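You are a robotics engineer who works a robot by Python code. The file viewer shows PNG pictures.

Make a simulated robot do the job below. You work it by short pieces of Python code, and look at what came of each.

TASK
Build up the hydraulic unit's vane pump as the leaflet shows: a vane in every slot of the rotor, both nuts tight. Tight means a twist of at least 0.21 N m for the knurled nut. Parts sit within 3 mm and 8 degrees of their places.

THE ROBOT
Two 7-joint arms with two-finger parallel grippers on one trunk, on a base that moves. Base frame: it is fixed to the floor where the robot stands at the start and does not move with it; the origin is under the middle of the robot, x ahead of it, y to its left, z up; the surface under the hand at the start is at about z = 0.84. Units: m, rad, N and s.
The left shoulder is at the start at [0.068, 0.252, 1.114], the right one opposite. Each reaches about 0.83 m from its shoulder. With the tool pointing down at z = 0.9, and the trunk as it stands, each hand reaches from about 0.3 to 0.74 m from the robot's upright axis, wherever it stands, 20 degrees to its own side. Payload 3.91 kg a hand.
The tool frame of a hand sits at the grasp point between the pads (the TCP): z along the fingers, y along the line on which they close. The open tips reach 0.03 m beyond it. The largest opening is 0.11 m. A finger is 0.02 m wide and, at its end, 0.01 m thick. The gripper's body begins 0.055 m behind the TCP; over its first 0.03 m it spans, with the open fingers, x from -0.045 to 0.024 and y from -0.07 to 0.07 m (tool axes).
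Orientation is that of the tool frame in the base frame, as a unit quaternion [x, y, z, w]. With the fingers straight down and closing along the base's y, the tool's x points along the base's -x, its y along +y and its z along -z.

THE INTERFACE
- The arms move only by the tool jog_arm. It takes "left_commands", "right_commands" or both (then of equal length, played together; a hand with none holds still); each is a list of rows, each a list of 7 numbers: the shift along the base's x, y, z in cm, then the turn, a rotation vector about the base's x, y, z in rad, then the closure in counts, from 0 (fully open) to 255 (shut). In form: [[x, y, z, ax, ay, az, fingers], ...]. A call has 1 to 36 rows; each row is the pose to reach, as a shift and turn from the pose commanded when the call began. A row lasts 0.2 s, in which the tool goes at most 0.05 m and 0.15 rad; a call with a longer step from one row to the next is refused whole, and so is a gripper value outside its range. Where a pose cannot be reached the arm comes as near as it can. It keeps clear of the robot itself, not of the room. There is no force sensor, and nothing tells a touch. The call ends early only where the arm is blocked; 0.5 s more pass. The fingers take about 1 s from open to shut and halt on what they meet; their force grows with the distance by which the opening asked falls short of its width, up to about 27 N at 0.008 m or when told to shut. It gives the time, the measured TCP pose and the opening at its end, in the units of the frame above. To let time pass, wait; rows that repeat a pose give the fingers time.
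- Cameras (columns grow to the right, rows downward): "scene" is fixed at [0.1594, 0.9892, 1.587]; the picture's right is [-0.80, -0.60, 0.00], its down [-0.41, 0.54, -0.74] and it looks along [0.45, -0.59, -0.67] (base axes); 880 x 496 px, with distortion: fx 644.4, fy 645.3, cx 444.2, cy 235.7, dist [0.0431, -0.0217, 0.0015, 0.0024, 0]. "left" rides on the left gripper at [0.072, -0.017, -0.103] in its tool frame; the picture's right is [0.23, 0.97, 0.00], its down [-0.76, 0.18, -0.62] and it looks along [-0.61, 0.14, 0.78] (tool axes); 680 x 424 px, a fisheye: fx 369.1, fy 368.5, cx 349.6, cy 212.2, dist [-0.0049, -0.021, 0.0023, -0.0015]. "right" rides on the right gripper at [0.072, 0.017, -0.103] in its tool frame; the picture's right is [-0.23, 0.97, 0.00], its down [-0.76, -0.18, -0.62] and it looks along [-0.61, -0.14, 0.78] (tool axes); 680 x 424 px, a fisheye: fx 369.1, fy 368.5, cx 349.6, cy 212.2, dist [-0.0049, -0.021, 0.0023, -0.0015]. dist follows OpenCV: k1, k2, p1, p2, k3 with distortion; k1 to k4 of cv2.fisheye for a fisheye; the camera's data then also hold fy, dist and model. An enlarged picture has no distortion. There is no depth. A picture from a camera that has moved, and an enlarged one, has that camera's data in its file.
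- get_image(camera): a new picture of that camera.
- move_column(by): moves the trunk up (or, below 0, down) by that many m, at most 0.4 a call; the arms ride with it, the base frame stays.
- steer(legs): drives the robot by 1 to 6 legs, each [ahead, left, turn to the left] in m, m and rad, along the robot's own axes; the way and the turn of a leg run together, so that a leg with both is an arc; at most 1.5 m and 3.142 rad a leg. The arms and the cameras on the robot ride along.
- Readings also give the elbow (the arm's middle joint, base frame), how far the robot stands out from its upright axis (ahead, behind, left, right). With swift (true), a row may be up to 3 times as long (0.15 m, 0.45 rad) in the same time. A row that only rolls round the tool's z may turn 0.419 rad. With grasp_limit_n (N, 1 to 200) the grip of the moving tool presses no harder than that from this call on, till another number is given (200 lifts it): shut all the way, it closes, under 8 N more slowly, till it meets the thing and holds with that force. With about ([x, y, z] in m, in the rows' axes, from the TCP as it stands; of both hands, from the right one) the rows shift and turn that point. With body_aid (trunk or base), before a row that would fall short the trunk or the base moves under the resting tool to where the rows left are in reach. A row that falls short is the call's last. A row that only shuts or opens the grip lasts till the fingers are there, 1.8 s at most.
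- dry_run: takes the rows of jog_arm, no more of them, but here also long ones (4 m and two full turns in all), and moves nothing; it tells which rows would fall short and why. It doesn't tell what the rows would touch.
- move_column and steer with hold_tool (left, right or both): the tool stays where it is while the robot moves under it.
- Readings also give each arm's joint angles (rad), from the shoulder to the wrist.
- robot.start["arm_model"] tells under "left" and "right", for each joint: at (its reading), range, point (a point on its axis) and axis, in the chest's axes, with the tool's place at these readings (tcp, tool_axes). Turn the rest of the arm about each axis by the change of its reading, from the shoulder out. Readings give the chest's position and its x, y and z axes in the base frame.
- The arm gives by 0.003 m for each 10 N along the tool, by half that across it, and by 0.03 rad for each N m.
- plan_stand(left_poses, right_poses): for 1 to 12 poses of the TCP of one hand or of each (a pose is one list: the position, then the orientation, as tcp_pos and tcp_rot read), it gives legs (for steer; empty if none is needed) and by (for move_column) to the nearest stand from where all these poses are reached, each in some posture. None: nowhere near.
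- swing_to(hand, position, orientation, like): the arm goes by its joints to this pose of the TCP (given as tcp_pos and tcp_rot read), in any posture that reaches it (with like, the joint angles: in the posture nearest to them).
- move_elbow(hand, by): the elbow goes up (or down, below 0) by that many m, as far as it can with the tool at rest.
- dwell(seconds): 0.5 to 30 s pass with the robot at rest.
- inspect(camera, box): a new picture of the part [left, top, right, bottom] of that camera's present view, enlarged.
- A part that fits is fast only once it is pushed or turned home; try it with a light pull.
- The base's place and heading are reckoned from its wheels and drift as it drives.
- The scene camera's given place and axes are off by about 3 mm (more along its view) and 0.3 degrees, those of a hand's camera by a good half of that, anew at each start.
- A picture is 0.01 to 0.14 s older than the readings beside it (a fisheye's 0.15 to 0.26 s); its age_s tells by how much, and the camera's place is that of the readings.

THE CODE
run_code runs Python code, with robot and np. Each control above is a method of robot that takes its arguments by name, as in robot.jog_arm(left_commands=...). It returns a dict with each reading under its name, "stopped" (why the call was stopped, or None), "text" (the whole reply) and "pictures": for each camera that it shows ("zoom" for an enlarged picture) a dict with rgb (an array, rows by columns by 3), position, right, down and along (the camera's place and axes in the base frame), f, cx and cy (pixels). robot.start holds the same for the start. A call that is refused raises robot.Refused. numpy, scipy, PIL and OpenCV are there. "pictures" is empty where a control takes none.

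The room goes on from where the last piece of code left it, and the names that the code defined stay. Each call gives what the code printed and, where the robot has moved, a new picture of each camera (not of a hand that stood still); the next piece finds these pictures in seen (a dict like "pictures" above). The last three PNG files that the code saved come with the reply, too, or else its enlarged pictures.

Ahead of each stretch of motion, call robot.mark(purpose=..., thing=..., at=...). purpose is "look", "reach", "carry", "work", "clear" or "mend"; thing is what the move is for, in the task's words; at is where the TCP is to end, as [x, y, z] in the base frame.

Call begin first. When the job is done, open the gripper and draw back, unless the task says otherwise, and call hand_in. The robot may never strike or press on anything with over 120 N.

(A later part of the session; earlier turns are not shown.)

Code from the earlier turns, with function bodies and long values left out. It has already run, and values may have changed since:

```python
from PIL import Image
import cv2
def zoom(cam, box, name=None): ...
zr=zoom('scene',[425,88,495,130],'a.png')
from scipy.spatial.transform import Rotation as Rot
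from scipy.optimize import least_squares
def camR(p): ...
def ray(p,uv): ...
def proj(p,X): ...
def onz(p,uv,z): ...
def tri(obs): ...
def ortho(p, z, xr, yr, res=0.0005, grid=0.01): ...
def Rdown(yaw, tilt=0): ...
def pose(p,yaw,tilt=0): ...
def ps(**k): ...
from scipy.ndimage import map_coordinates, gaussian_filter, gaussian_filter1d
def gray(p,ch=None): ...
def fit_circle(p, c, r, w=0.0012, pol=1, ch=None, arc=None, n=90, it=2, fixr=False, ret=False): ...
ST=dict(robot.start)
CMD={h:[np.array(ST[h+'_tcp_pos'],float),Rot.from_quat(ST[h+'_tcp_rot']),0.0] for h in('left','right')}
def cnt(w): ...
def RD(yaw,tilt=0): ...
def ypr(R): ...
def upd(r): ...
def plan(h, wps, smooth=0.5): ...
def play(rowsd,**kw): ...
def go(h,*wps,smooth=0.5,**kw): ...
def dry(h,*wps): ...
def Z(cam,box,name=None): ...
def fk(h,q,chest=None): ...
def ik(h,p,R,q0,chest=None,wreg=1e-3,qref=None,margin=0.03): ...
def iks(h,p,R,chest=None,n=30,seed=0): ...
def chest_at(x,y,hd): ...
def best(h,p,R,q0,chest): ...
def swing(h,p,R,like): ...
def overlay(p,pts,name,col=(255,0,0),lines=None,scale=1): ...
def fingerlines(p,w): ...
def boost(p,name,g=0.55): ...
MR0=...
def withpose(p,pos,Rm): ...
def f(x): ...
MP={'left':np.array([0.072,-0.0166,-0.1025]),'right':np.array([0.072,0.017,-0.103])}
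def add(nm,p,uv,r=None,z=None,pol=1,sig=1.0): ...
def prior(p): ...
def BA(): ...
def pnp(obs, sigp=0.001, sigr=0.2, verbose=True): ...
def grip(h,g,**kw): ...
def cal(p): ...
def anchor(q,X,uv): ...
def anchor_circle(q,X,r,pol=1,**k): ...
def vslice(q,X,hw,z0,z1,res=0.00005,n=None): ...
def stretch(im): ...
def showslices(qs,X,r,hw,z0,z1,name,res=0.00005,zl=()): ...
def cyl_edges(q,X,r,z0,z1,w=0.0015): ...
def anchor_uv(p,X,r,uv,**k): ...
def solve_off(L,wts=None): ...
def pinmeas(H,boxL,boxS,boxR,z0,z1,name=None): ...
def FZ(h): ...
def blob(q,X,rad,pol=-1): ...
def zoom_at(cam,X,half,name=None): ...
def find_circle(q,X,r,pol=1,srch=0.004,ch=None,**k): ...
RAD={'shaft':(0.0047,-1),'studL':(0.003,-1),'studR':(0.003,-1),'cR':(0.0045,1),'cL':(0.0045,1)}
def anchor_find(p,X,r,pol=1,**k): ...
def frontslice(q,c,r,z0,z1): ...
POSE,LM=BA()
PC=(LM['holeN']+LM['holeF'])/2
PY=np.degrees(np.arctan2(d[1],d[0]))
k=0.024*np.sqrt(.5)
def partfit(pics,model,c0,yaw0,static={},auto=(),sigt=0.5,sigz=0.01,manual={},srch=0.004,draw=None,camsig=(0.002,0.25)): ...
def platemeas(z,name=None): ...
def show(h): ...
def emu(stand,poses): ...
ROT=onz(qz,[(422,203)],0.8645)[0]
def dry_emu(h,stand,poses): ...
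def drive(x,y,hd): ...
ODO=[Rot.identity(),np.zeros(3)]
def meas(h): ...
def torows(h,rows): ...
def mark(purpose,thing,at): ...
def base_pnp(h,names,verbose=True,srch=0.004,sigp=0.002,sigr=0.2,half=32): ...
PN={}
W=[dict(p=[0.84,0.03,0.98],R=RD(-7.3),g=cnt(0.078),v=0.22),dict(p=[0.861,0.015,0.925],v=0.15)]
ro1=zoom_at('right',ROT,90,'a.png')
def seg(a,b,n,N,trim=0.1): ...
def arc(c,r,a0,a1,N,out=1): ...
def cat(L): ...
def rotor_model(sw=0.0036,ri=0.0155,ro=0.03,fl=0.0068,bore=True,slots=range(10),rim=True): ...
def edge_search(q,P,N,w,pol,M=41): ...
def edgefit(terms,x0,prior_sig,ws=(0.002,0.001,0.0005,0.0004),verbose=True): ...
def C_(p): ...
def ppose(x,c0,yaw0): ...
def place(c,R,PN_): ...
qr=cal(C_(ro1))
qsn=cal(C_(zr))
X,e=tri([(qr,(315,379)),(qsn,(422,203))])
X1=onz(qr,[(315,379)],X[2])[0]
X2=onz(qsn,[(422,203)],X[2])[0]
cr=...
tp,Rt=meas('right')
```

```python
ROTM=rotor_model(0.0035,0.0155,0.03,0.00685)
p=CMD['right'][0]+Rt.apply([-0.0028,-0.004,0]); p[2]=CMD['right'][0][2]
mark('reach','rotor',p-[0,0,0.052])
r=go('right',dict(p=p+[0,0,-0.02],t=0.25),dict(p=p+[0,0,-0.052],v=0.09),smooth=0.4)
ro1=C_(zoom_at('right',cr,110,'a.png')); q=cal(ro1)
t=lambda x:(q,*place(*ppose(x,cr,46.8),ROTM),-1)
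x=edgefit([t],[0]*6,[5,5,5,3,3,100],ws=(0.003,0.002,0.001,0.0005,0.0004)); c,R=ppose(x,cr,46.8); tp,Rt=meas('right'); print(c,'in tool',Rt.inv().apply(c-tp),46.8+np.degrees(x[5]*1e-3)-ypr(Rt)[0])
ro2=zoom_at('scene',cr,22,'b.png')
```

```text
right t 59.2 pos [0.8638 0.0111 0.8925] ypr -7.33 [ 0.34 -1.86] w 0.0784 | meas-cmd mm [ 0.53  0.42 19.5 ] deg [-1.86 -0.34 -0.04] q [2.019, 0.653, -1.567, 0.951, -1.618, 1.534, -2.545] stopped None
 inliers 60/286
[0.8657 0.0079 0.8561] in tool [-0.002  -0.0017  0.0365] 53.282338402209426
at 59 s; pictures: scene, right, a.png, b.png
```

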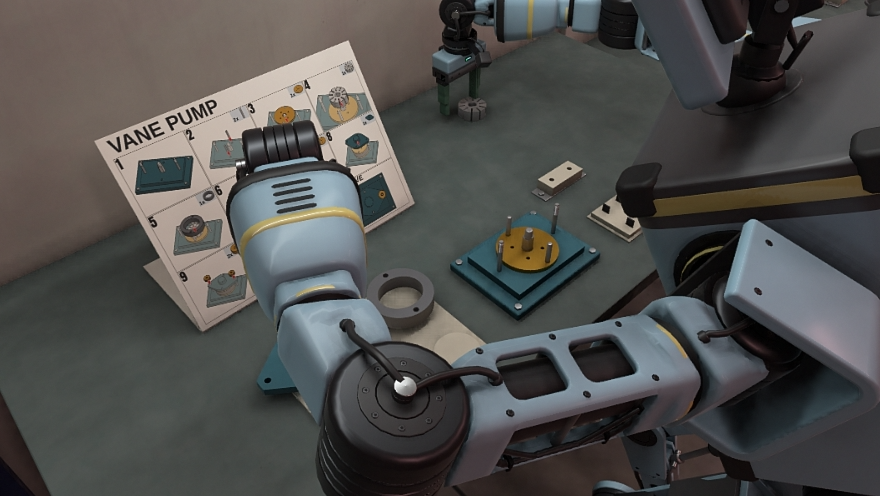

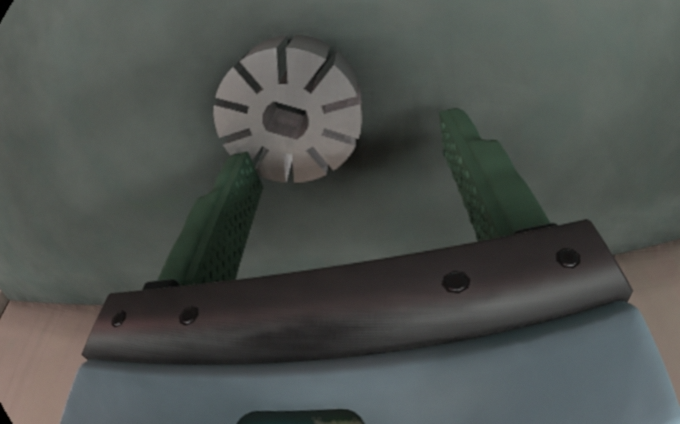

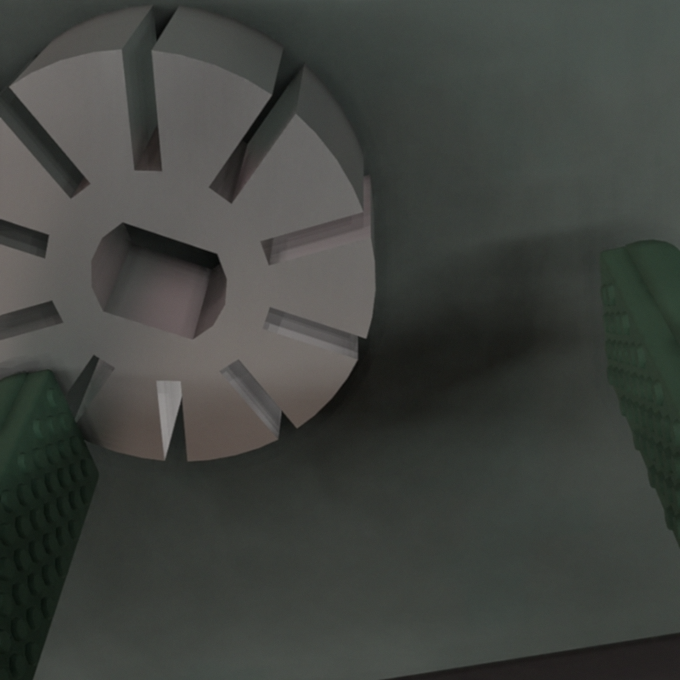

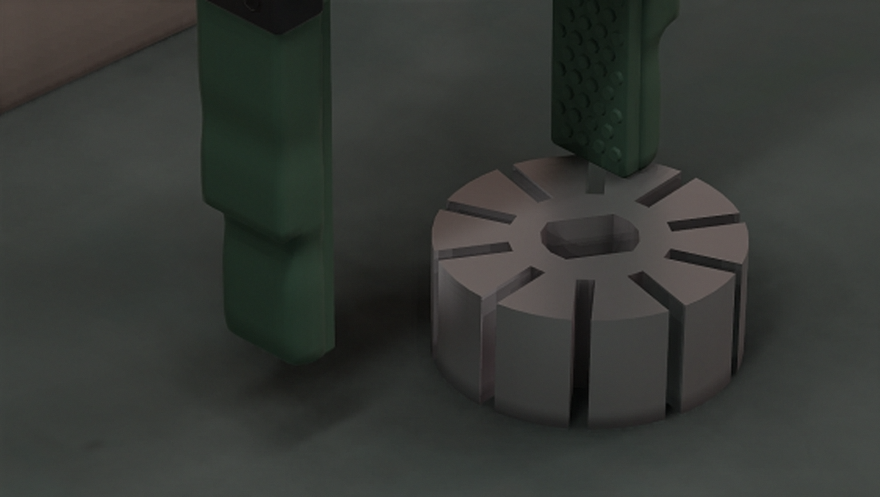

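```python
q=cal(C_(ro2)); c0=onz(q,[(590,236)],0.8621)[0]
def rotorfit(q,c0,yaws,zsig=0.05,model=None):
    best=None; model=ROTM if model is None else model
    for y0 in yaws:
        P,N,T=place(*ppose([0]*6,c0,y0),model); uv,ok,st=edge_search(q,P,N,0.0008,-1); sc=np.minimum(st,0.3)[ok].sum()
        if best is None or sc>best[0]: best=(sc,y0)
    y0=best[1]; t=lambda x:(q,*place(*ppose(x,c0,y0),model),-1)
    x=edgefit([t],[0]*6,[5,5,zsig,3,3,100]); c,R=ppose(x,c0,y0); return c,y0+np.degrees(x[5]*1e-3)
cr2,yr2=rotorfit(q,c0,np.arange(30,66,2.)); print(cr2,yr2,'moved',np.round((cr2-[0.8633,0.0117,0.8621])*1e3,1))
```

```text
inliers 265/286
[ 0.8414 -0.0083  0.8621] 50.41542933283828 moved [-21.9 -20.    0. ]
at 59 s; pictures: none, as the robot has not moved
```

```python
mark('mend','rotor',[cr2[0],cr2[1],0.873])
p=CMD['right'][0]
r=go('right',dict(p=[p[0],p[1],0.907],v=0.12),dict(p=[cr2[0],cr2[1]-0.001,0.905],R=RD(-3.6),v=0.1),smooth=0.3)
ro1=C_(zoom_at('right',cr2,110,'a.png')); ro2=C_(zoom_at('scene',cr2,22,'b.png'))
print(rotorfit(cal(ro2),cr2,[50.4]))
q=cal(ro1); t=lambda x:(q,*place(*ppose(x,cr2,50.4),ROTM),-1)
x=edgefit([t],[0]*6,[5,5,5,3,3,100],ws=(0.003,0.002,0.001,0.0005,0.0004)); c,R=ppose(x,cr2,50.4); tp,Rt=meas('right'); rt=Rt.inv().apply(c-tp); print(c,'in tool',rt,50.4+np.degrees(x[5]*1e-3)-ypr(Rt)[0])
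```

```text
right t 60.6 pos [ 0.8399 -0.0088  0.9059] ypr -3.67 [ 0.34 -0.13] w 0.0778 | meas-cmd mm [-1.48  0.49  0.9 ] deg [-0.13 -0.34 -0.07] q [2.049, 0.785, -1.58, 1.134, -1.58, 1.538, -2.562] stopped None
 inliers 235/286
(array([ 0.8415, -0.0082,  0.8621]), np.float64(50.38061681187155))
 inliers 257/286
[ 0.8378 -0.0089  0.8645] in tool [ 0.0024 -0.0002  0.0414] 54.05816900067621
at 61 s; pictures: scene, right, a.png, b.png
```

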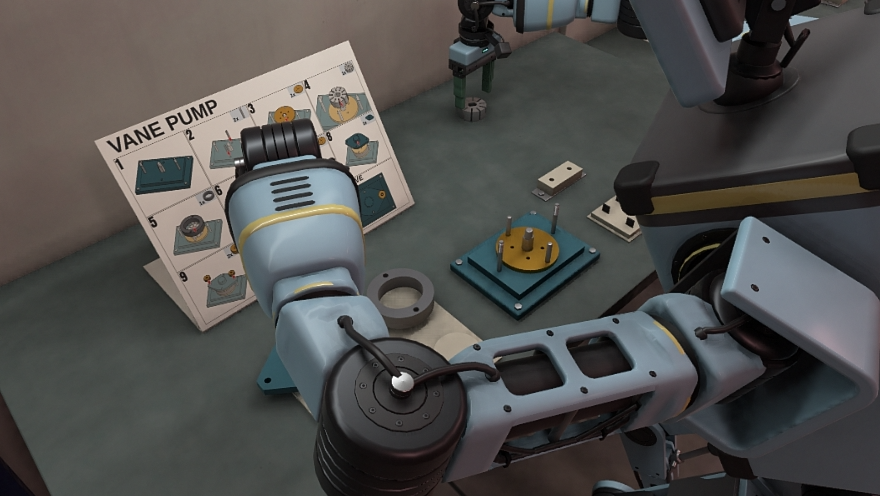

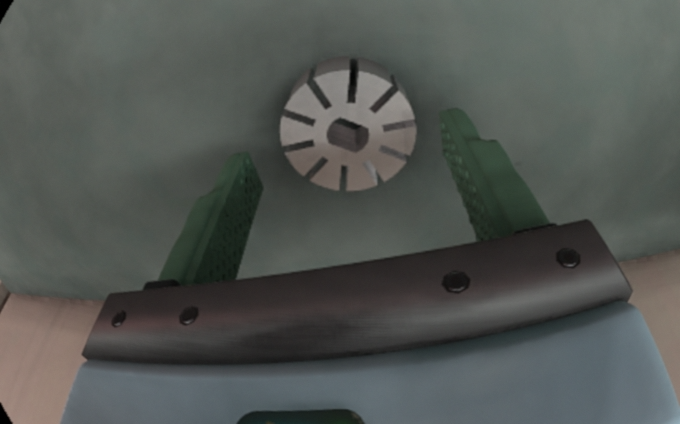

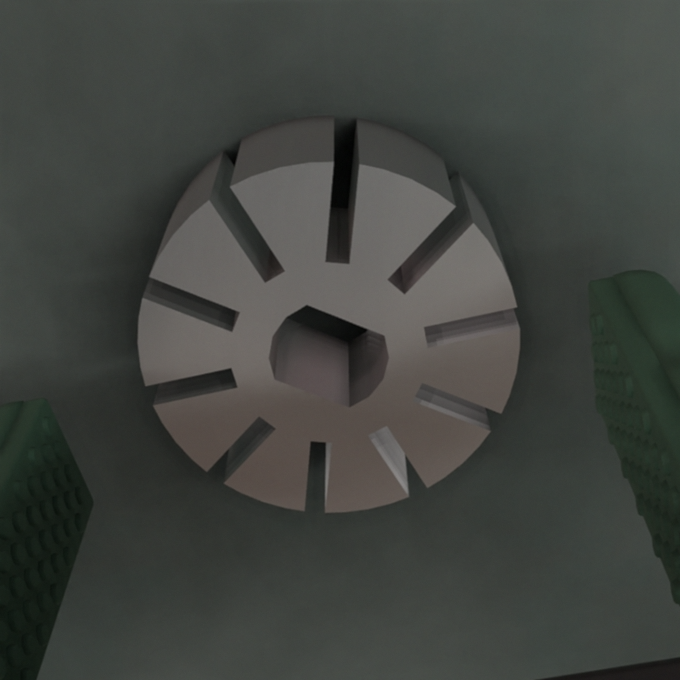

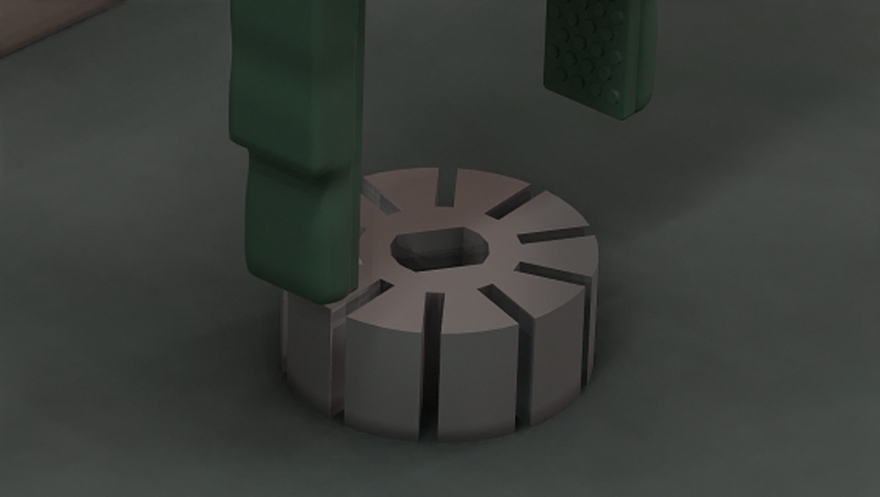

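```python
mark('reach','rotor',[cr2[0],cr2[1],0.877])
p=CMD['right'][0]+Rt.apply([0.002,-0.0002,0])
r=go('right',dict(p=p+[0,0,-0.028],v=0.07),smooth=0.3)
def rotor_in_tool(guess,yawrel,name=None,ws=(0.003,0.002,0.001,0.0005,0.0004)):
    tp,Rt=meas('right'); c0=tp+Rt.apply(guess); z=C_(zoom_at('right',c0,105,name)); q=cal(z); y0=ypr(Rt)[0]+yawrel
    t=lambda x:(q,*place(*ppose(x,c0,y0),ROTM),-1)
    x=edgefit([t],[0]*6,[5,5,5,8,8,100],ws=ws); c,R=ppose(x,c0,y0); rt=Rt.inv().apply(c-tp); Rrel=Rt.inv()*R
    print('rotor in tool',rt,'yawrel',round(yawrel+np.degrees(x[5]*1e-3),2),'axis in tool (deg)',np.round(np.degrees(Rrel.apply([0,0,1])[:2]),2)); return rt,Rrel
rt,Rrel=rotor_in_tool([0.0004,0,0.0135],54,'a.png')
```

```text
right t 61.9 pos [ 0.8377 -0.0096  0.8772] ypr -3.67 [ 0.23 -0.12] w 0.0778 | meas-cmd mm [-1.68 -0.23  0.21] deg [-0.12 -0.23 -0.07] q [2.002, 0.785, -1.585, 1.133, -1.593, 1.489, -2.562] stopped None
 inliers 238/286
rotor in tool [-0.0005  0.0014  0.0136] yawrel 53.8 axis in tool (deg) [-0.18 -0.21]
at 62 s; pictures: scene, right, a.png
```

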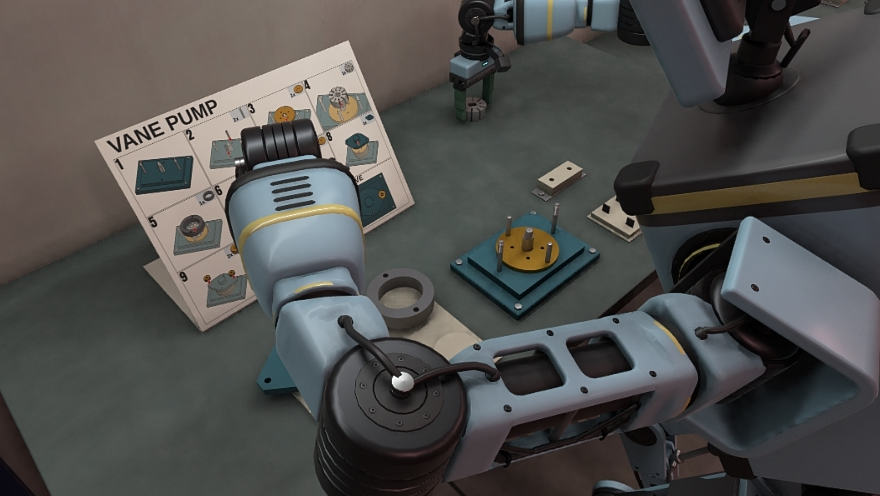

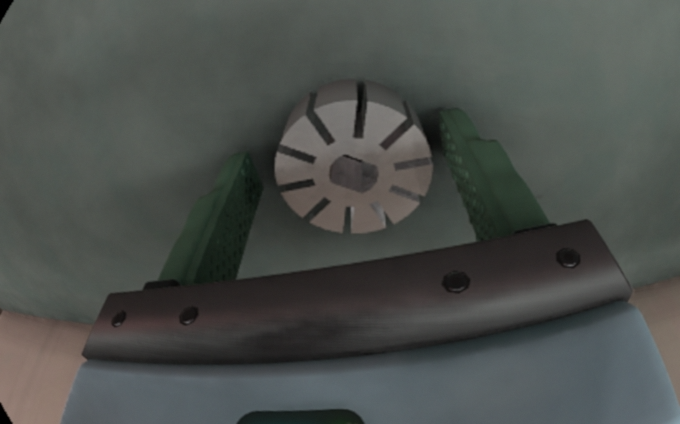

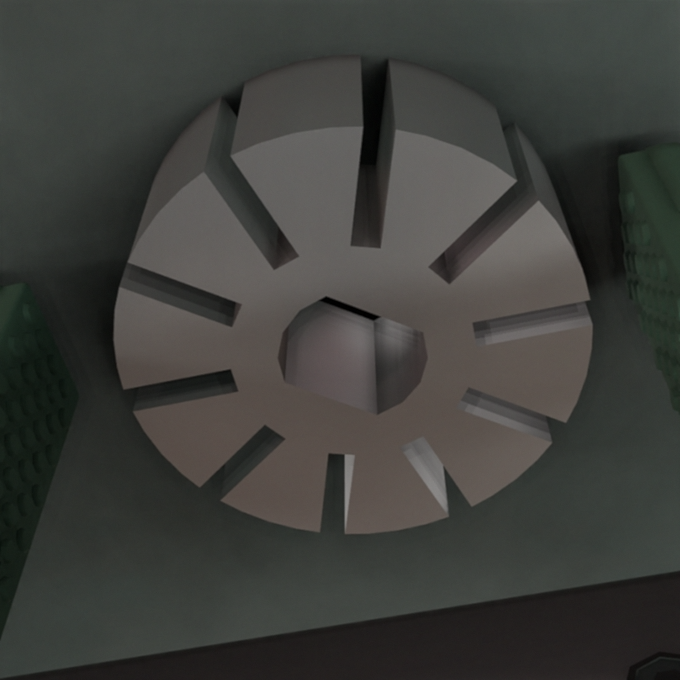

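```python
r=grip('right',255.)
mark('carry','rotor',[0.5055,0.3148,0.915])
p=CMD['right'][0]
W=[dict(p=p+[-0.005,0.005,0.05],v=0.12),dict(p=[0.70,0.20,0.99],R=RD(20),v=0.22),dict(p=[0.590,0.400,0.99],R=RD(45.5),v=0.22)]
dry('right',*W)
r=go('right',*W)
rt,Rrel=rotor_in_tool([-0.0005,0,0.0135],54,'a.png')
```

```text
right t 62.9 pos [ 0.8387 -0.0096  0.8786] ypr -3.67 [ 0.23 -0.01] w 0.0595 | meas-cmd mm [-0.68 -0.23  1.61] deg [-0.01 -0.23 -0.07] q [2.002, 0.789, -1.583, 1.138, -1.593, 1.487, -2.56] stopped None
every row is in reach
right t 66.5 pos [0.589  0.3985 0.9892] ypr 45.54 [-0.15  0.06] w 0.0595 | meas-cmd mm [-1.  -1.5 -0.8] deg [0.06 0.15 0.04] q [2.176, 0.079, -1.487, 1.592, -1.463, 1.658, -2.246] stopped None
 inliers 257/286
rotor in tool [-0.0005 -0.0013  0.0134] yawrel 53.8 axis in tool (deg) [-0.15 -0.18]
at 67 s; pictures: scene, right, a.png
```

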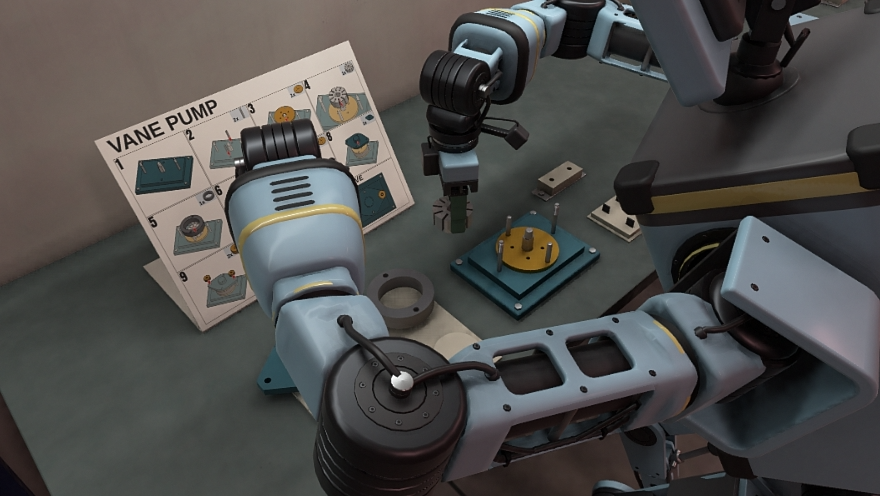

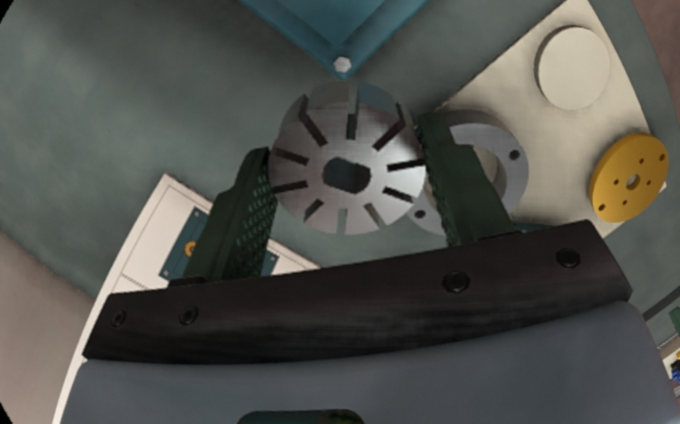

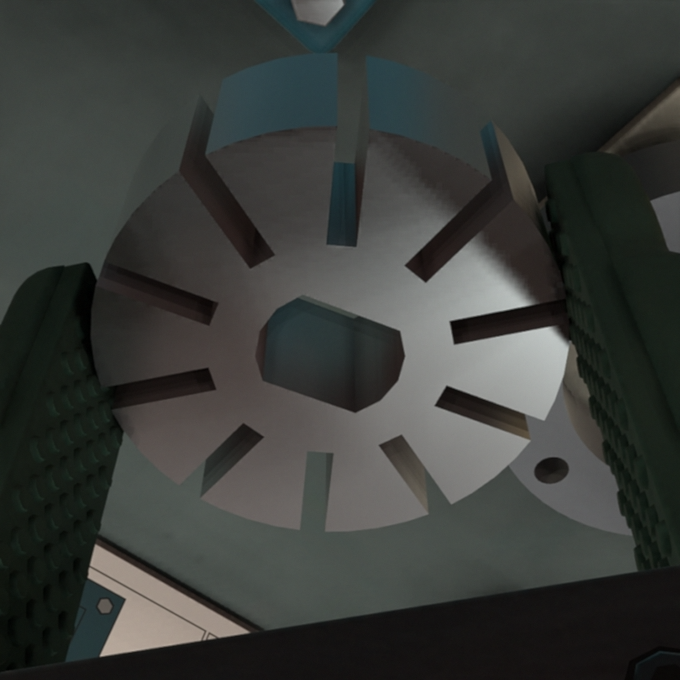

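```python
MP['right']=MP['right']+[0,0.0012,0]
ST['robot x, y, heading']=[0.162,0.272,0.169]
mark('carry','rotor',[0.5055,0.3148,0.915])
r=drive(0.06,0.32,-10)
PN={}
PN['left']=base_pnp('left',['rN','rF','cN','cR','p2N','p2F'],srch=0.008,sigp=0.01,sigr=0.5,half=40)
hr=Z('right',[130,0,560,260],'a.png')
```

```text
left t 68.3 pos [0.6089 0.5475 1.0207] ypr 70.05 [0. 0.] w 0.1099 | meas-cmd mm [2.37 1.82 0.7 ] deg [ 0.    0.   -0.19] q [2.435, 0.976, -1.759, 1.766, 1.791, -1.644, 2.175] stopped None
right t 68.3 pos [0.5038 0.2987 0.9909] ypr 26.13 [0. 0.] w 0.0595 | meas-cmd mm [-0.15  0.42  0.9 ] deg [ 0.    0.   -0.06] q [2.178, 0.08, -1.487, 1.593, -1.463, 1.66, -2.244] stopped None
[-0.1026  0.048 ] -0.34353292519943296 [ 0.0577  0.319  -0.168 ] None [0.577, 0.299, 0.583, 0.317]
 rN:0.01/4.40 rF:0.01/4.40 cN:0.01/4.37 cR:0.01/4.58 p2N:0.02/4.38 p2F:0.02/4.37
pnp res [ 0.  -0.1  0.2  0.2 -0.3  0.2 -0.2 -0.1  0.2 -0.  -0.  -0.1] tcp [0.6105 0.5413 1.0191] (np.float64(69.84), array([-0.08,  0.17])) true-cmd [ 3.96 -4.35 -0.92]
at 68 s; pictures: scene, right, left, a.png
```

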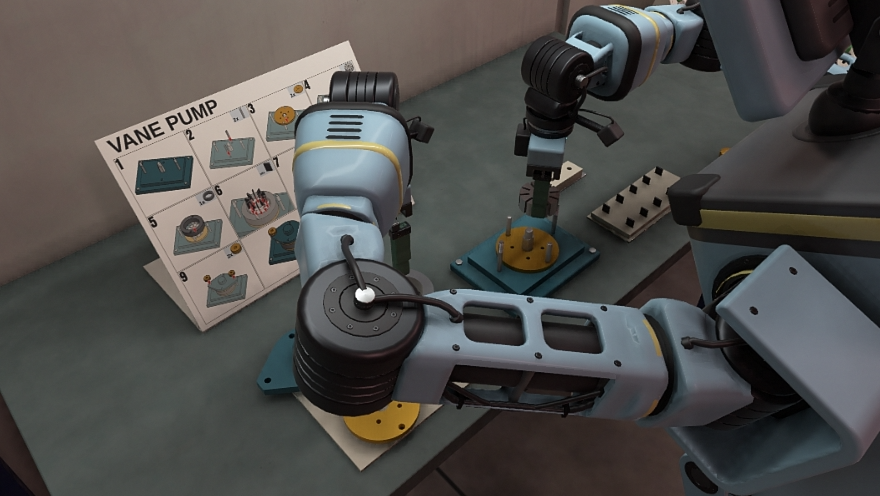

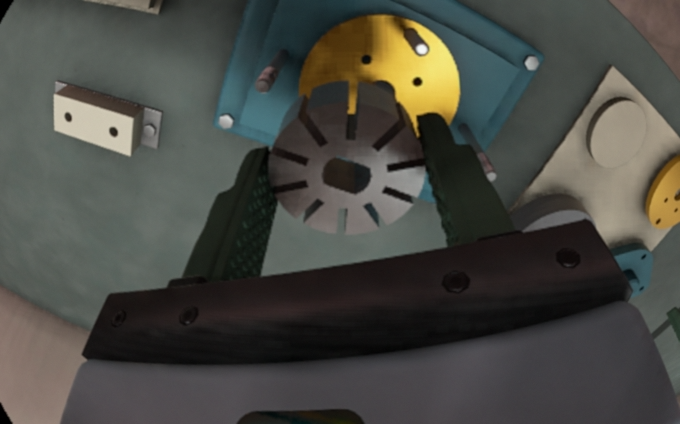

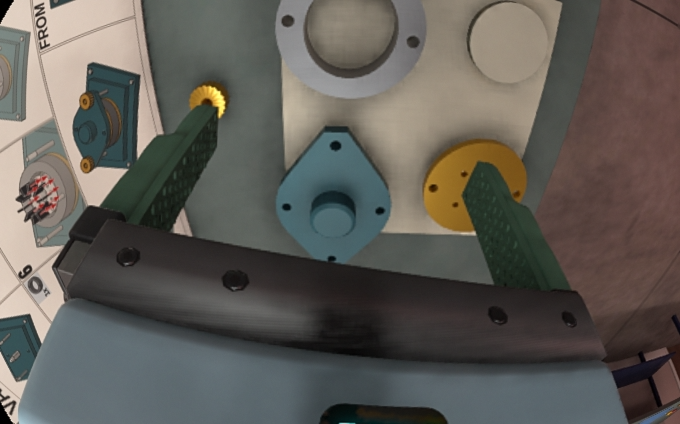

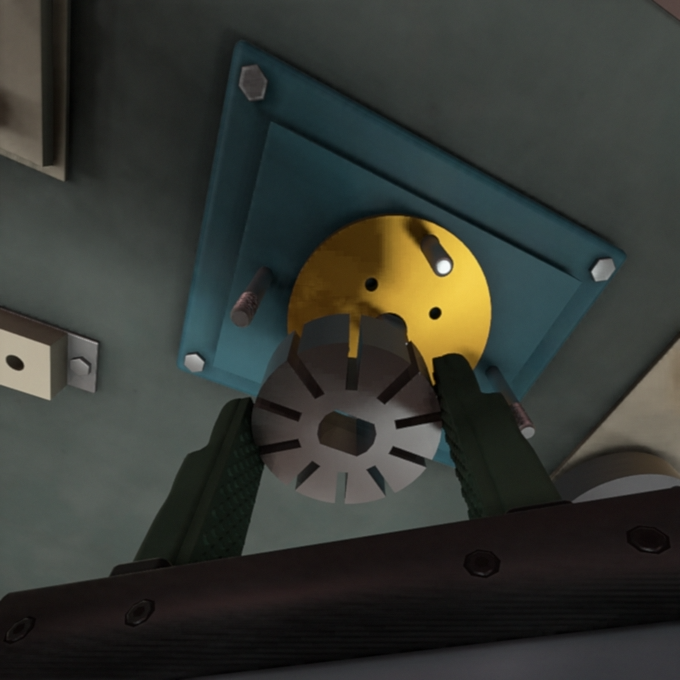

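```python
PN['right']=pnp([(hr,uv,LM[n],1.0) for n,uv in [('boltNR',(253,82)),('boltNL',(603,269)),('boltFR',(195,362)),('studR',(241,317)),('studL',(527,431)),('cornNR',(270,123)),('cornNL',(582,281))]],sigp=0.01,sigr=0.5)
for h in PN: print(h,np.round((PN[h][2]-meas(h)[0])*1e3,2),np.degrees((PN[h][3]*meas(h)[1].inv()).as_rotvec()))
RP=Rot.from_euler('z',PY,degrees=True)
def orthoP(q,c,hw,res,R=RP):
    a=np.arange(hw,-hw,-res); A,B=np.meshgrid(a,a,indexing='ij')
    uv=proj(q,np.array(c)+R.apply(np.stack([A.ravel(),B.ravel(),0*A.ravel()],1))).astype(np.float32).reshape(*A.shape,2)
    return cv2.remap(q['rgb'],uv[...,0],uv[...,1],cv2.INTER_CUBIC)
ims=[]
for su,sv in((-1,-1),(-1,1),(1,-1),(1,1)):
    c=PC+RP.apply([su*0.064,sv*0.089,-0.0105]); z=zoom_at('scene',c,12); ims.append(stretch(orthoP(cal(z),c,0.008,0.00008)))
Image.fromarray(np.concatenate(ims,1)).save('a.png')
```

```text
pnp res [ 0.3  0.9  0.2 -0.7 -0.9  0.3 -0.5  0.7 -0.2 -0.1  1.6 -1.5 -0.5  0.1] tcp [0.5058 0.2948 0.99  ] (np.float64(25.59), array([-0.05, -0.19])) true-cmd [ 1.8  -3.44  0.02]
left [ 1.59 -6.17 -1.62] [ 0.1739  0.0804 -0.2068]
right [ 1.95 -3.86 -0.88] [-0.1929  0.0493 -0.54  ]
at 68 s; pictures: a.png
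```

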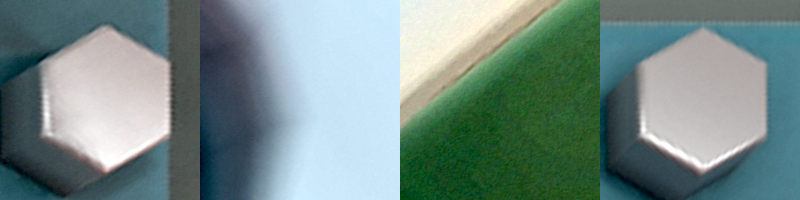

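```python
Rz=Rot.from_euler('z',-0.28,degrees=True); m0=np.array([0.556,0.423,0]); ODO=[Rz,m0+[0.0018,-0.005,0]-Rz.apply(m0)]
CMD['left'][0]=np.r_[PN['left'][2][:2],CMD['left'][0][2]]; CMD['left'][1]=RD(69.85)
CMD['right'][0]=np.r_[PN['right'][2][:2],CMD['right'][0][2]]; CMD['right'][1]=RD(25.65)
def hexm(c,ap=0.0051,N=4):
    L=[]
    for k in range(6):
        R=Rot.from_euler('z',30+60*k,degrees=True); P,Nn=seg([ap,-0.0029,0],[ap,0.0029,0],[1,0,0],N,0.2); L.append((R.apply(P)+c,R.apply(Nn)))
    return cat(L)
def base_model(parts):
    L=[]
    for n in parts:
        if n.startswith('bolt'):
            l=RP.inv().apply(LM[n]-PC); L.append(hexm(np.array([np.sign(l[0])*0.064,np.sign(l[1])*0.089,-0.0104])))
        elif n=='studL': L.append(arc([0,0.064,0.0615],0.003,0,345,24))
        elif n=='studR': L.append(arc([0,-0.064,0.0615],0.003,0,345,24))
        elif n=='edgeN': L.append(seg([-0.056,-0.0776,0],[-0.056,0.0776,0],[-1,0,0],24,0.03))
        elif n=='edgeF': L.append(seg([0.056,-0.0776,0],[0.056,0.0776,0],[1,0,0],24,0.03))
        elif n=='edgeL': L.append(seg([-0.056,0.0776,0],[0.056,0.0776,0],[0,1,0],20,0.03))
        elif n=='edgeR': L.append(seg([-0.056,-0.0776,0],[0.056,-0.0776,0],[0,-1,0],20,0.03))
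    return place(PC,RP,cat(L))
def camx(p,x,pri):
    return withpose(p,pri[0]+np.array(x[:3])*1e-3,(Rot.from_rotvec(np.array(x[3:6])*1e-3)*pri[1]).as_matrix())
def cmdprior(h): return CMD[h][0]+CMD[h][1].apply(MP[h]),CMD[h][1]*MR0[h]
def tcp_of(q,h):
    Rt=Rot.from_matrix(camR(q))*MR0[h].inv(); return q['position']-Rt.apply(MP[h]),Rt
def locate(h,parts,pri=None,verbose=True):
    pri=pri or cmdprior(h); terms=[]; pics=[]
    for n in parts:
        P,N,T=base_model([n])
        try: z=C_(zoom_at(h,P.mean(0),32 if not n.startswith('edge') else 110))
        except robot.Refused: continue
        pics.append(z); terms.append(lambda x,z=z,P=P,N=N,T=T,n=n:(camx(z,x,pri),P,N,T,0 if n.startswith('edge') else -1))
    x=edgefit(terms,[0]*6,[2,2,2,5,5,5],ws=(0.0035,0.002,0.001,0.0005),verbose=verbose); q=camx(pics[0],x,pri); tp,Rt=tcp_of(q,h)
    if verbose: print(' tcp',tp,ypr(Rt),'true-cmd',np.round((tp-CMD[h][0])*1e3,2))
    return q['position'],camR(q),tp,Rt
rt=np.array([-0.0005,-0.0001,0.0134]); R=RD(26.0); tg=PC+[0,0,0.0461+0.004+0.024]-R.apply(rt)
r=go('right',dict(p=tg+[0,0,0.015],R=R,v=0.1),dict(p=tg,v=0.06),smooth=0.4)
a,b,tp,Rt=locate('right',['boltNR','boltNL','boltFR','studR','studL','edgeN'])
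rt,Rrel=rotor_in_tool(rt,53.8,'a.png',ws=(0.001,0.0005,0.0004))
print('by hand cam',np.round((tp+Rt.apply(rt)-PC)*1e3,2))
hs=C_(zoom_at('scene',PC+[0,0,0.06],30,'b.png'))
```

```text
right t 69.6 pos [0.5044 0.3149 0.957 ] ypr 26.21 [-0.2  -0.16] w 0.0595 | meas-cmd mm [-0.57  0.22  0.04] deg [-0.16  0.2   0.21] q [2.131, 0.024, -1.529, 1.562, -1.513, 1.616, -2.236] stopped None
 inliers 11/24 13/24 12/24 5/24 20/24
 tcp [0.5037 0.3157 0.9581] (np.float64(26.12), array([-0.22, -0.35])) true-cmd [-1.23  1.07  1.17]
 inliers 249/286
rotor in tool [-0.0005 -0.0001  0.0135] yawrel 53.79 axis in tool (deg) [-0.14 -0.18]
by hand cam [-1.26  0.95 75.13]
at 70 s; pictures: scene, right, a.png, b.png
```

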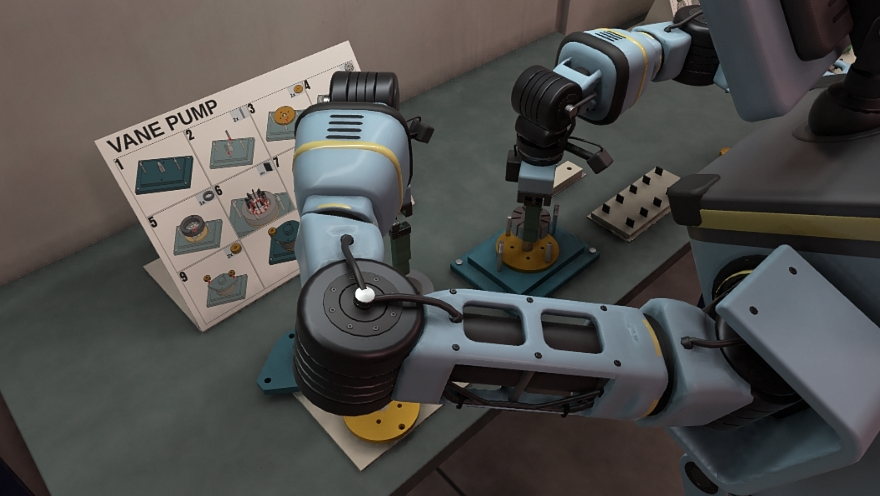

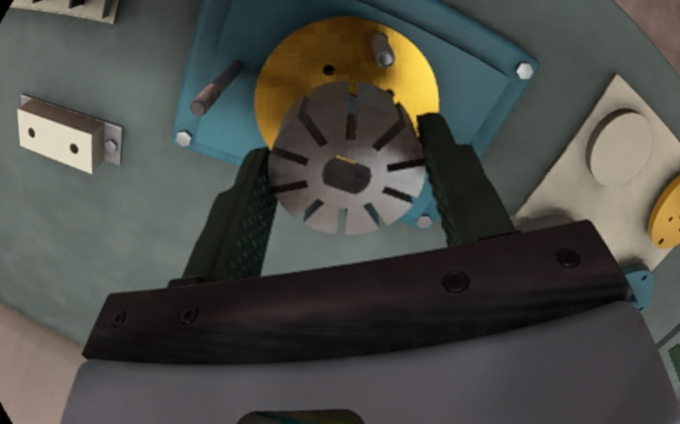

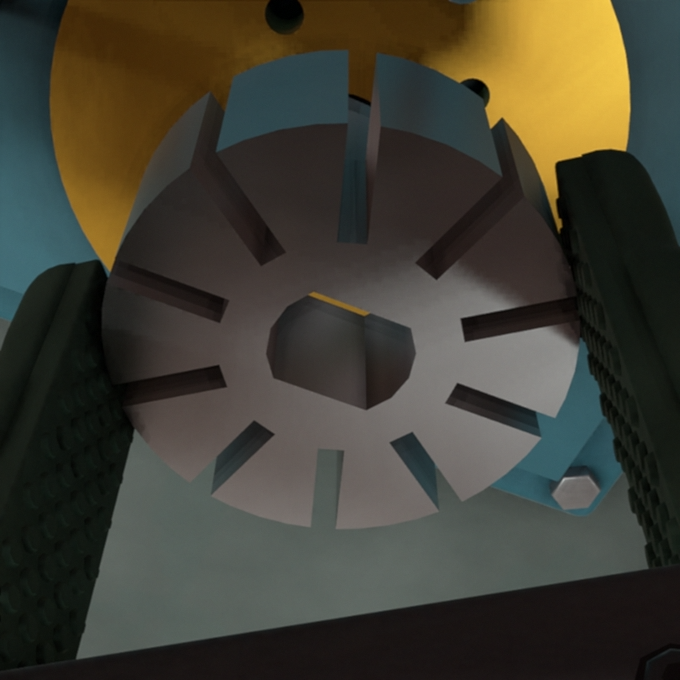

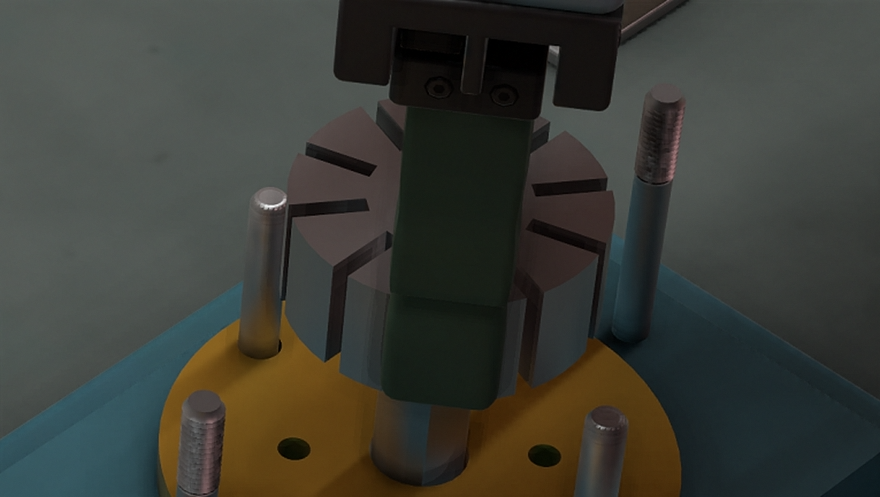

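```python
def plate_model(ports=True):
    L=[arc([0,0,0],0.05,0,356,90)]
    if ports: L+=[arc([a*k,b*k,0],0.00316,0,330,12,-1) for a in(-1,1) for b in(-1,1)]
    return cat(L)
k=0.024*np.sqrt(.5); PLM=plate_model()
def rotor_world(zg,name=None):
    pri=cmdprior('right'); c0=PC+[0,0,zg]; terms=[]
    for n in ['boltNR','boltNL','boltFR','boltFL','edgeN','edgeR']:
        P,N,T=base_model([n])
        try: z=C_(zoom_at('right',P.mean(0),32 if not n.startswith('edge') else 110))
        except robot.Refused: continue
        terms.append(lambda x,z=z,P=P,N=N,T=T,n=n:(camx(z,x,pri),P,N,T,0 if n.startswith('edge') else -1))
    zr_=C_(zoom_at('right',c0,120,name)); hs=cal(C_(zoom_at('scene',PC+[0,0,zg*0.6],36,'b.png')))
    def rp(x):
        tp,Rt=tcp_of(camx(zr_,x,pri),'right'); return tp+Rt.apply(rt),Rt*Rrel
    terms.append(lambda x:(hs,*place(*rp(x),ROTM),-1))
    pl=lambda x:place(PC+[x[6]*1e-3,x[7]*1e-3,0.008],RP,PLM)
    terms.append(lambda x:(hs,*pl(x),-1)); terms.append(lambda x:(camx(zr_,x,pri),*pl(x),-1))
    x=edgefit(terms,[0]*8,[2,2,2,5,5,5,0.5,0.5],ws=(0.003,0.002,0.001,0.0005)); c,R=rp(x); tp,Rt=tcp_of(camx(zr_,x,pri),'right')
    print('rotor-PC (u,v,z)',np.round(RP.inv().apply(c-PC)*1e3,2),'xy',np.round((c-PC)[:2]*1e3,2),'dyaw',round(R.as_euler('zyx',degrees=True)[0]-PY-90,2),'axis',np.round(np.degrees(R.apply([0,0,1])[:2]),2),'plate',np.round(x[6:],2),'true-cmd',np.round((tp-CMD['right'][0])*1e3,2))
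    cb=c-R.apply([0,0,0.024]); print('bottom xy',np.round((cb-PC)*1e3,2)); return cb
cb=rotor_world(0.075)
```

```text
inliers 7/24 11/24 12/24 21/24 14/20 147/286 87/138 51/138
rotor-PC (u,v,z) [-1.79  1.21 74.42] xy [-1.55  1.5 ] dyaw -0.01 axis [0.07 0.5 ] plate [-0.46  0.33] true-cmd [-1.6   1.68  0.47]
bottom xy [-1.58  1.29 50.42]
at 70 s; pictures: b.png
```

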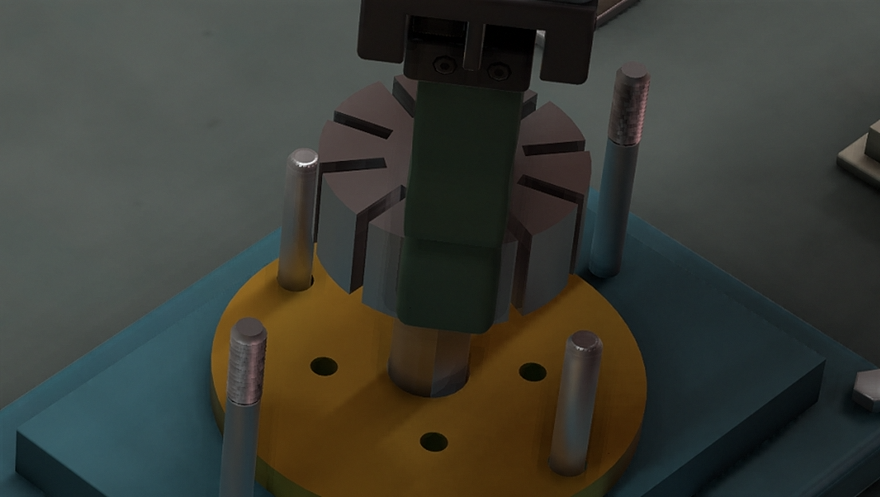

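```python
p=CMD['right'][0]+[0.0015,-0.0014,0]; R=Rot.from_euler('x',0.35,degrees=True)*CMD['right'][1]
r=go('right',dict(p=p+[0,0,-0.002],R=R,t=0.25),dict(p=p+[0,0,-0.012],v=0.02),smooth=0.3)
cb=rotor_world(0.063,'a.png')
```

```text
right t 71.1 pos [0.5062 0.3124 0.9442] ypr 26.21 [-0.19  0.31] w 0.0595 | meas-cmd mm [-0.28 -0.89 -0.76] deg [-0.04  0.19  0.21] q [2.108, 0.033, -1.543, 1.567, -1.532, 1.595, -2.241] stopped None
 inliers 6/24 13/24 15/24 18/24 7/20 157/286 97/138 37/138
rotor-PC (u,v,z) [ 0.09 -0.05 62.03] xy [ 0.08 -0.07] dyaw -0.02 axis [-0.05  0.04] plate [-0.47  0.39] true-cmd [-1.5   1.4   0.07]
bottom xy [ 0.1  -0.09 38.03]
at 71 s; pictures: scene, right, a.png, b.png
```

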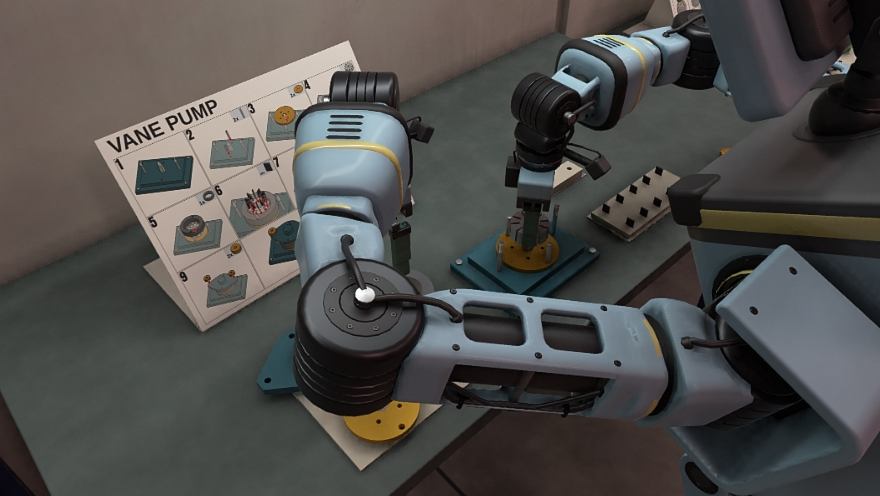

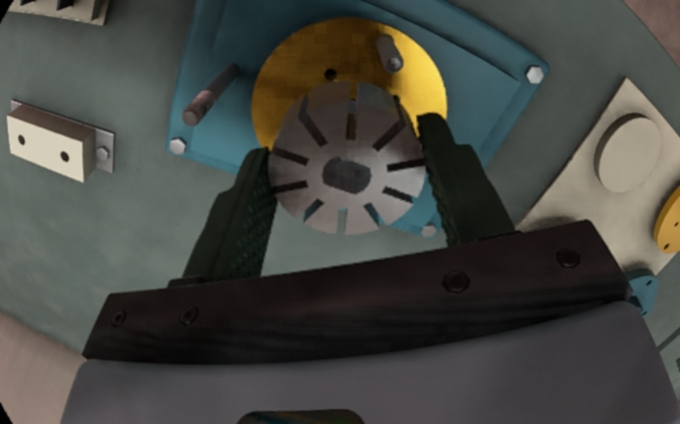

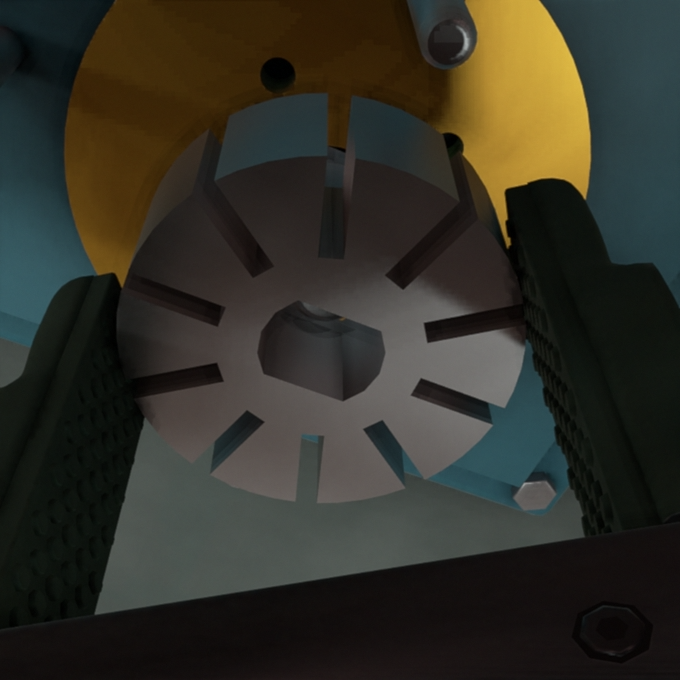

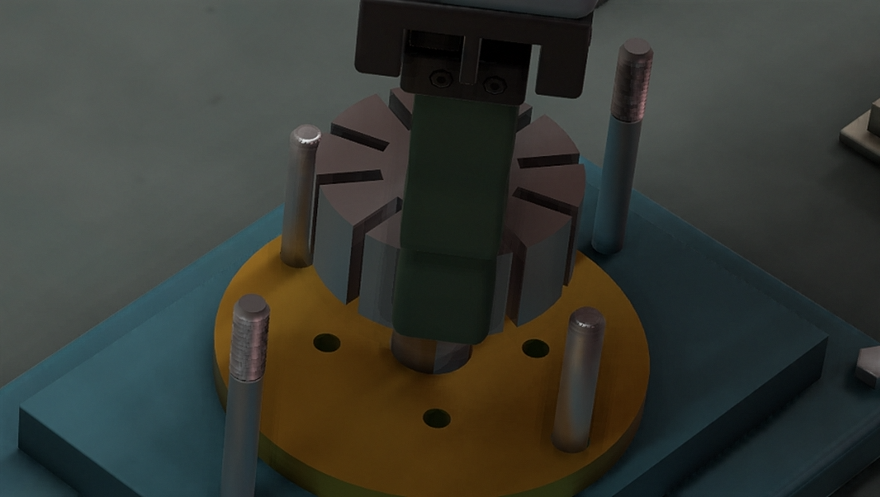

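```python
p=CMD['right'][0]
r=go('right',dict(p=p+[0,0,-0.010],v=0.025),smooth=0.3)
cb=rotor_world(0.053,'a.png')
if cb[2]-PC[2]<0.0295:
    p=CMD['right'][0]
    r=go('right',dict(p=p+[0,0,-0.018],v=0.04),dict(p=p+[0,0,-0.025],v=0.02),smooth=0.3)
    _c=CMD['right'][0].copy(); CMD['right'][0]=_c+[-0.0015,0.0014,0.005]; cb=rotor_world(0.032,'a.png'); CMD['right'][0]=_c
```

```text
right t 72.1 pos [0.5063 0.3134 0.9409] ypr 26.32 [-0.19  0.31] w 0.0595 | meas-cmd mm [-0.18  0.11  5.94] deg [-0.04  0.19  0.32] q [2.1, 0.033, -1.55, 1.567, -1.541, 1.587, -2.241] stopped None
 inliers 7/24 10/24 21/24 19/24 9/20 179/286 116/138 56/138
rotor-PC (u,v,z) [ 0.65 -0.85 55.6 ] xy [ 0.49 -0.95] dyaw 0.12 axis [ 0.46 -0.37] plate [-0.41  0.11] true-cmd [-0.97  0.42  3.64]
bottom xy [ 0.3  -0.79 31.6 ]
at 72 s; pictures: scene, right, a.png, b.png
```

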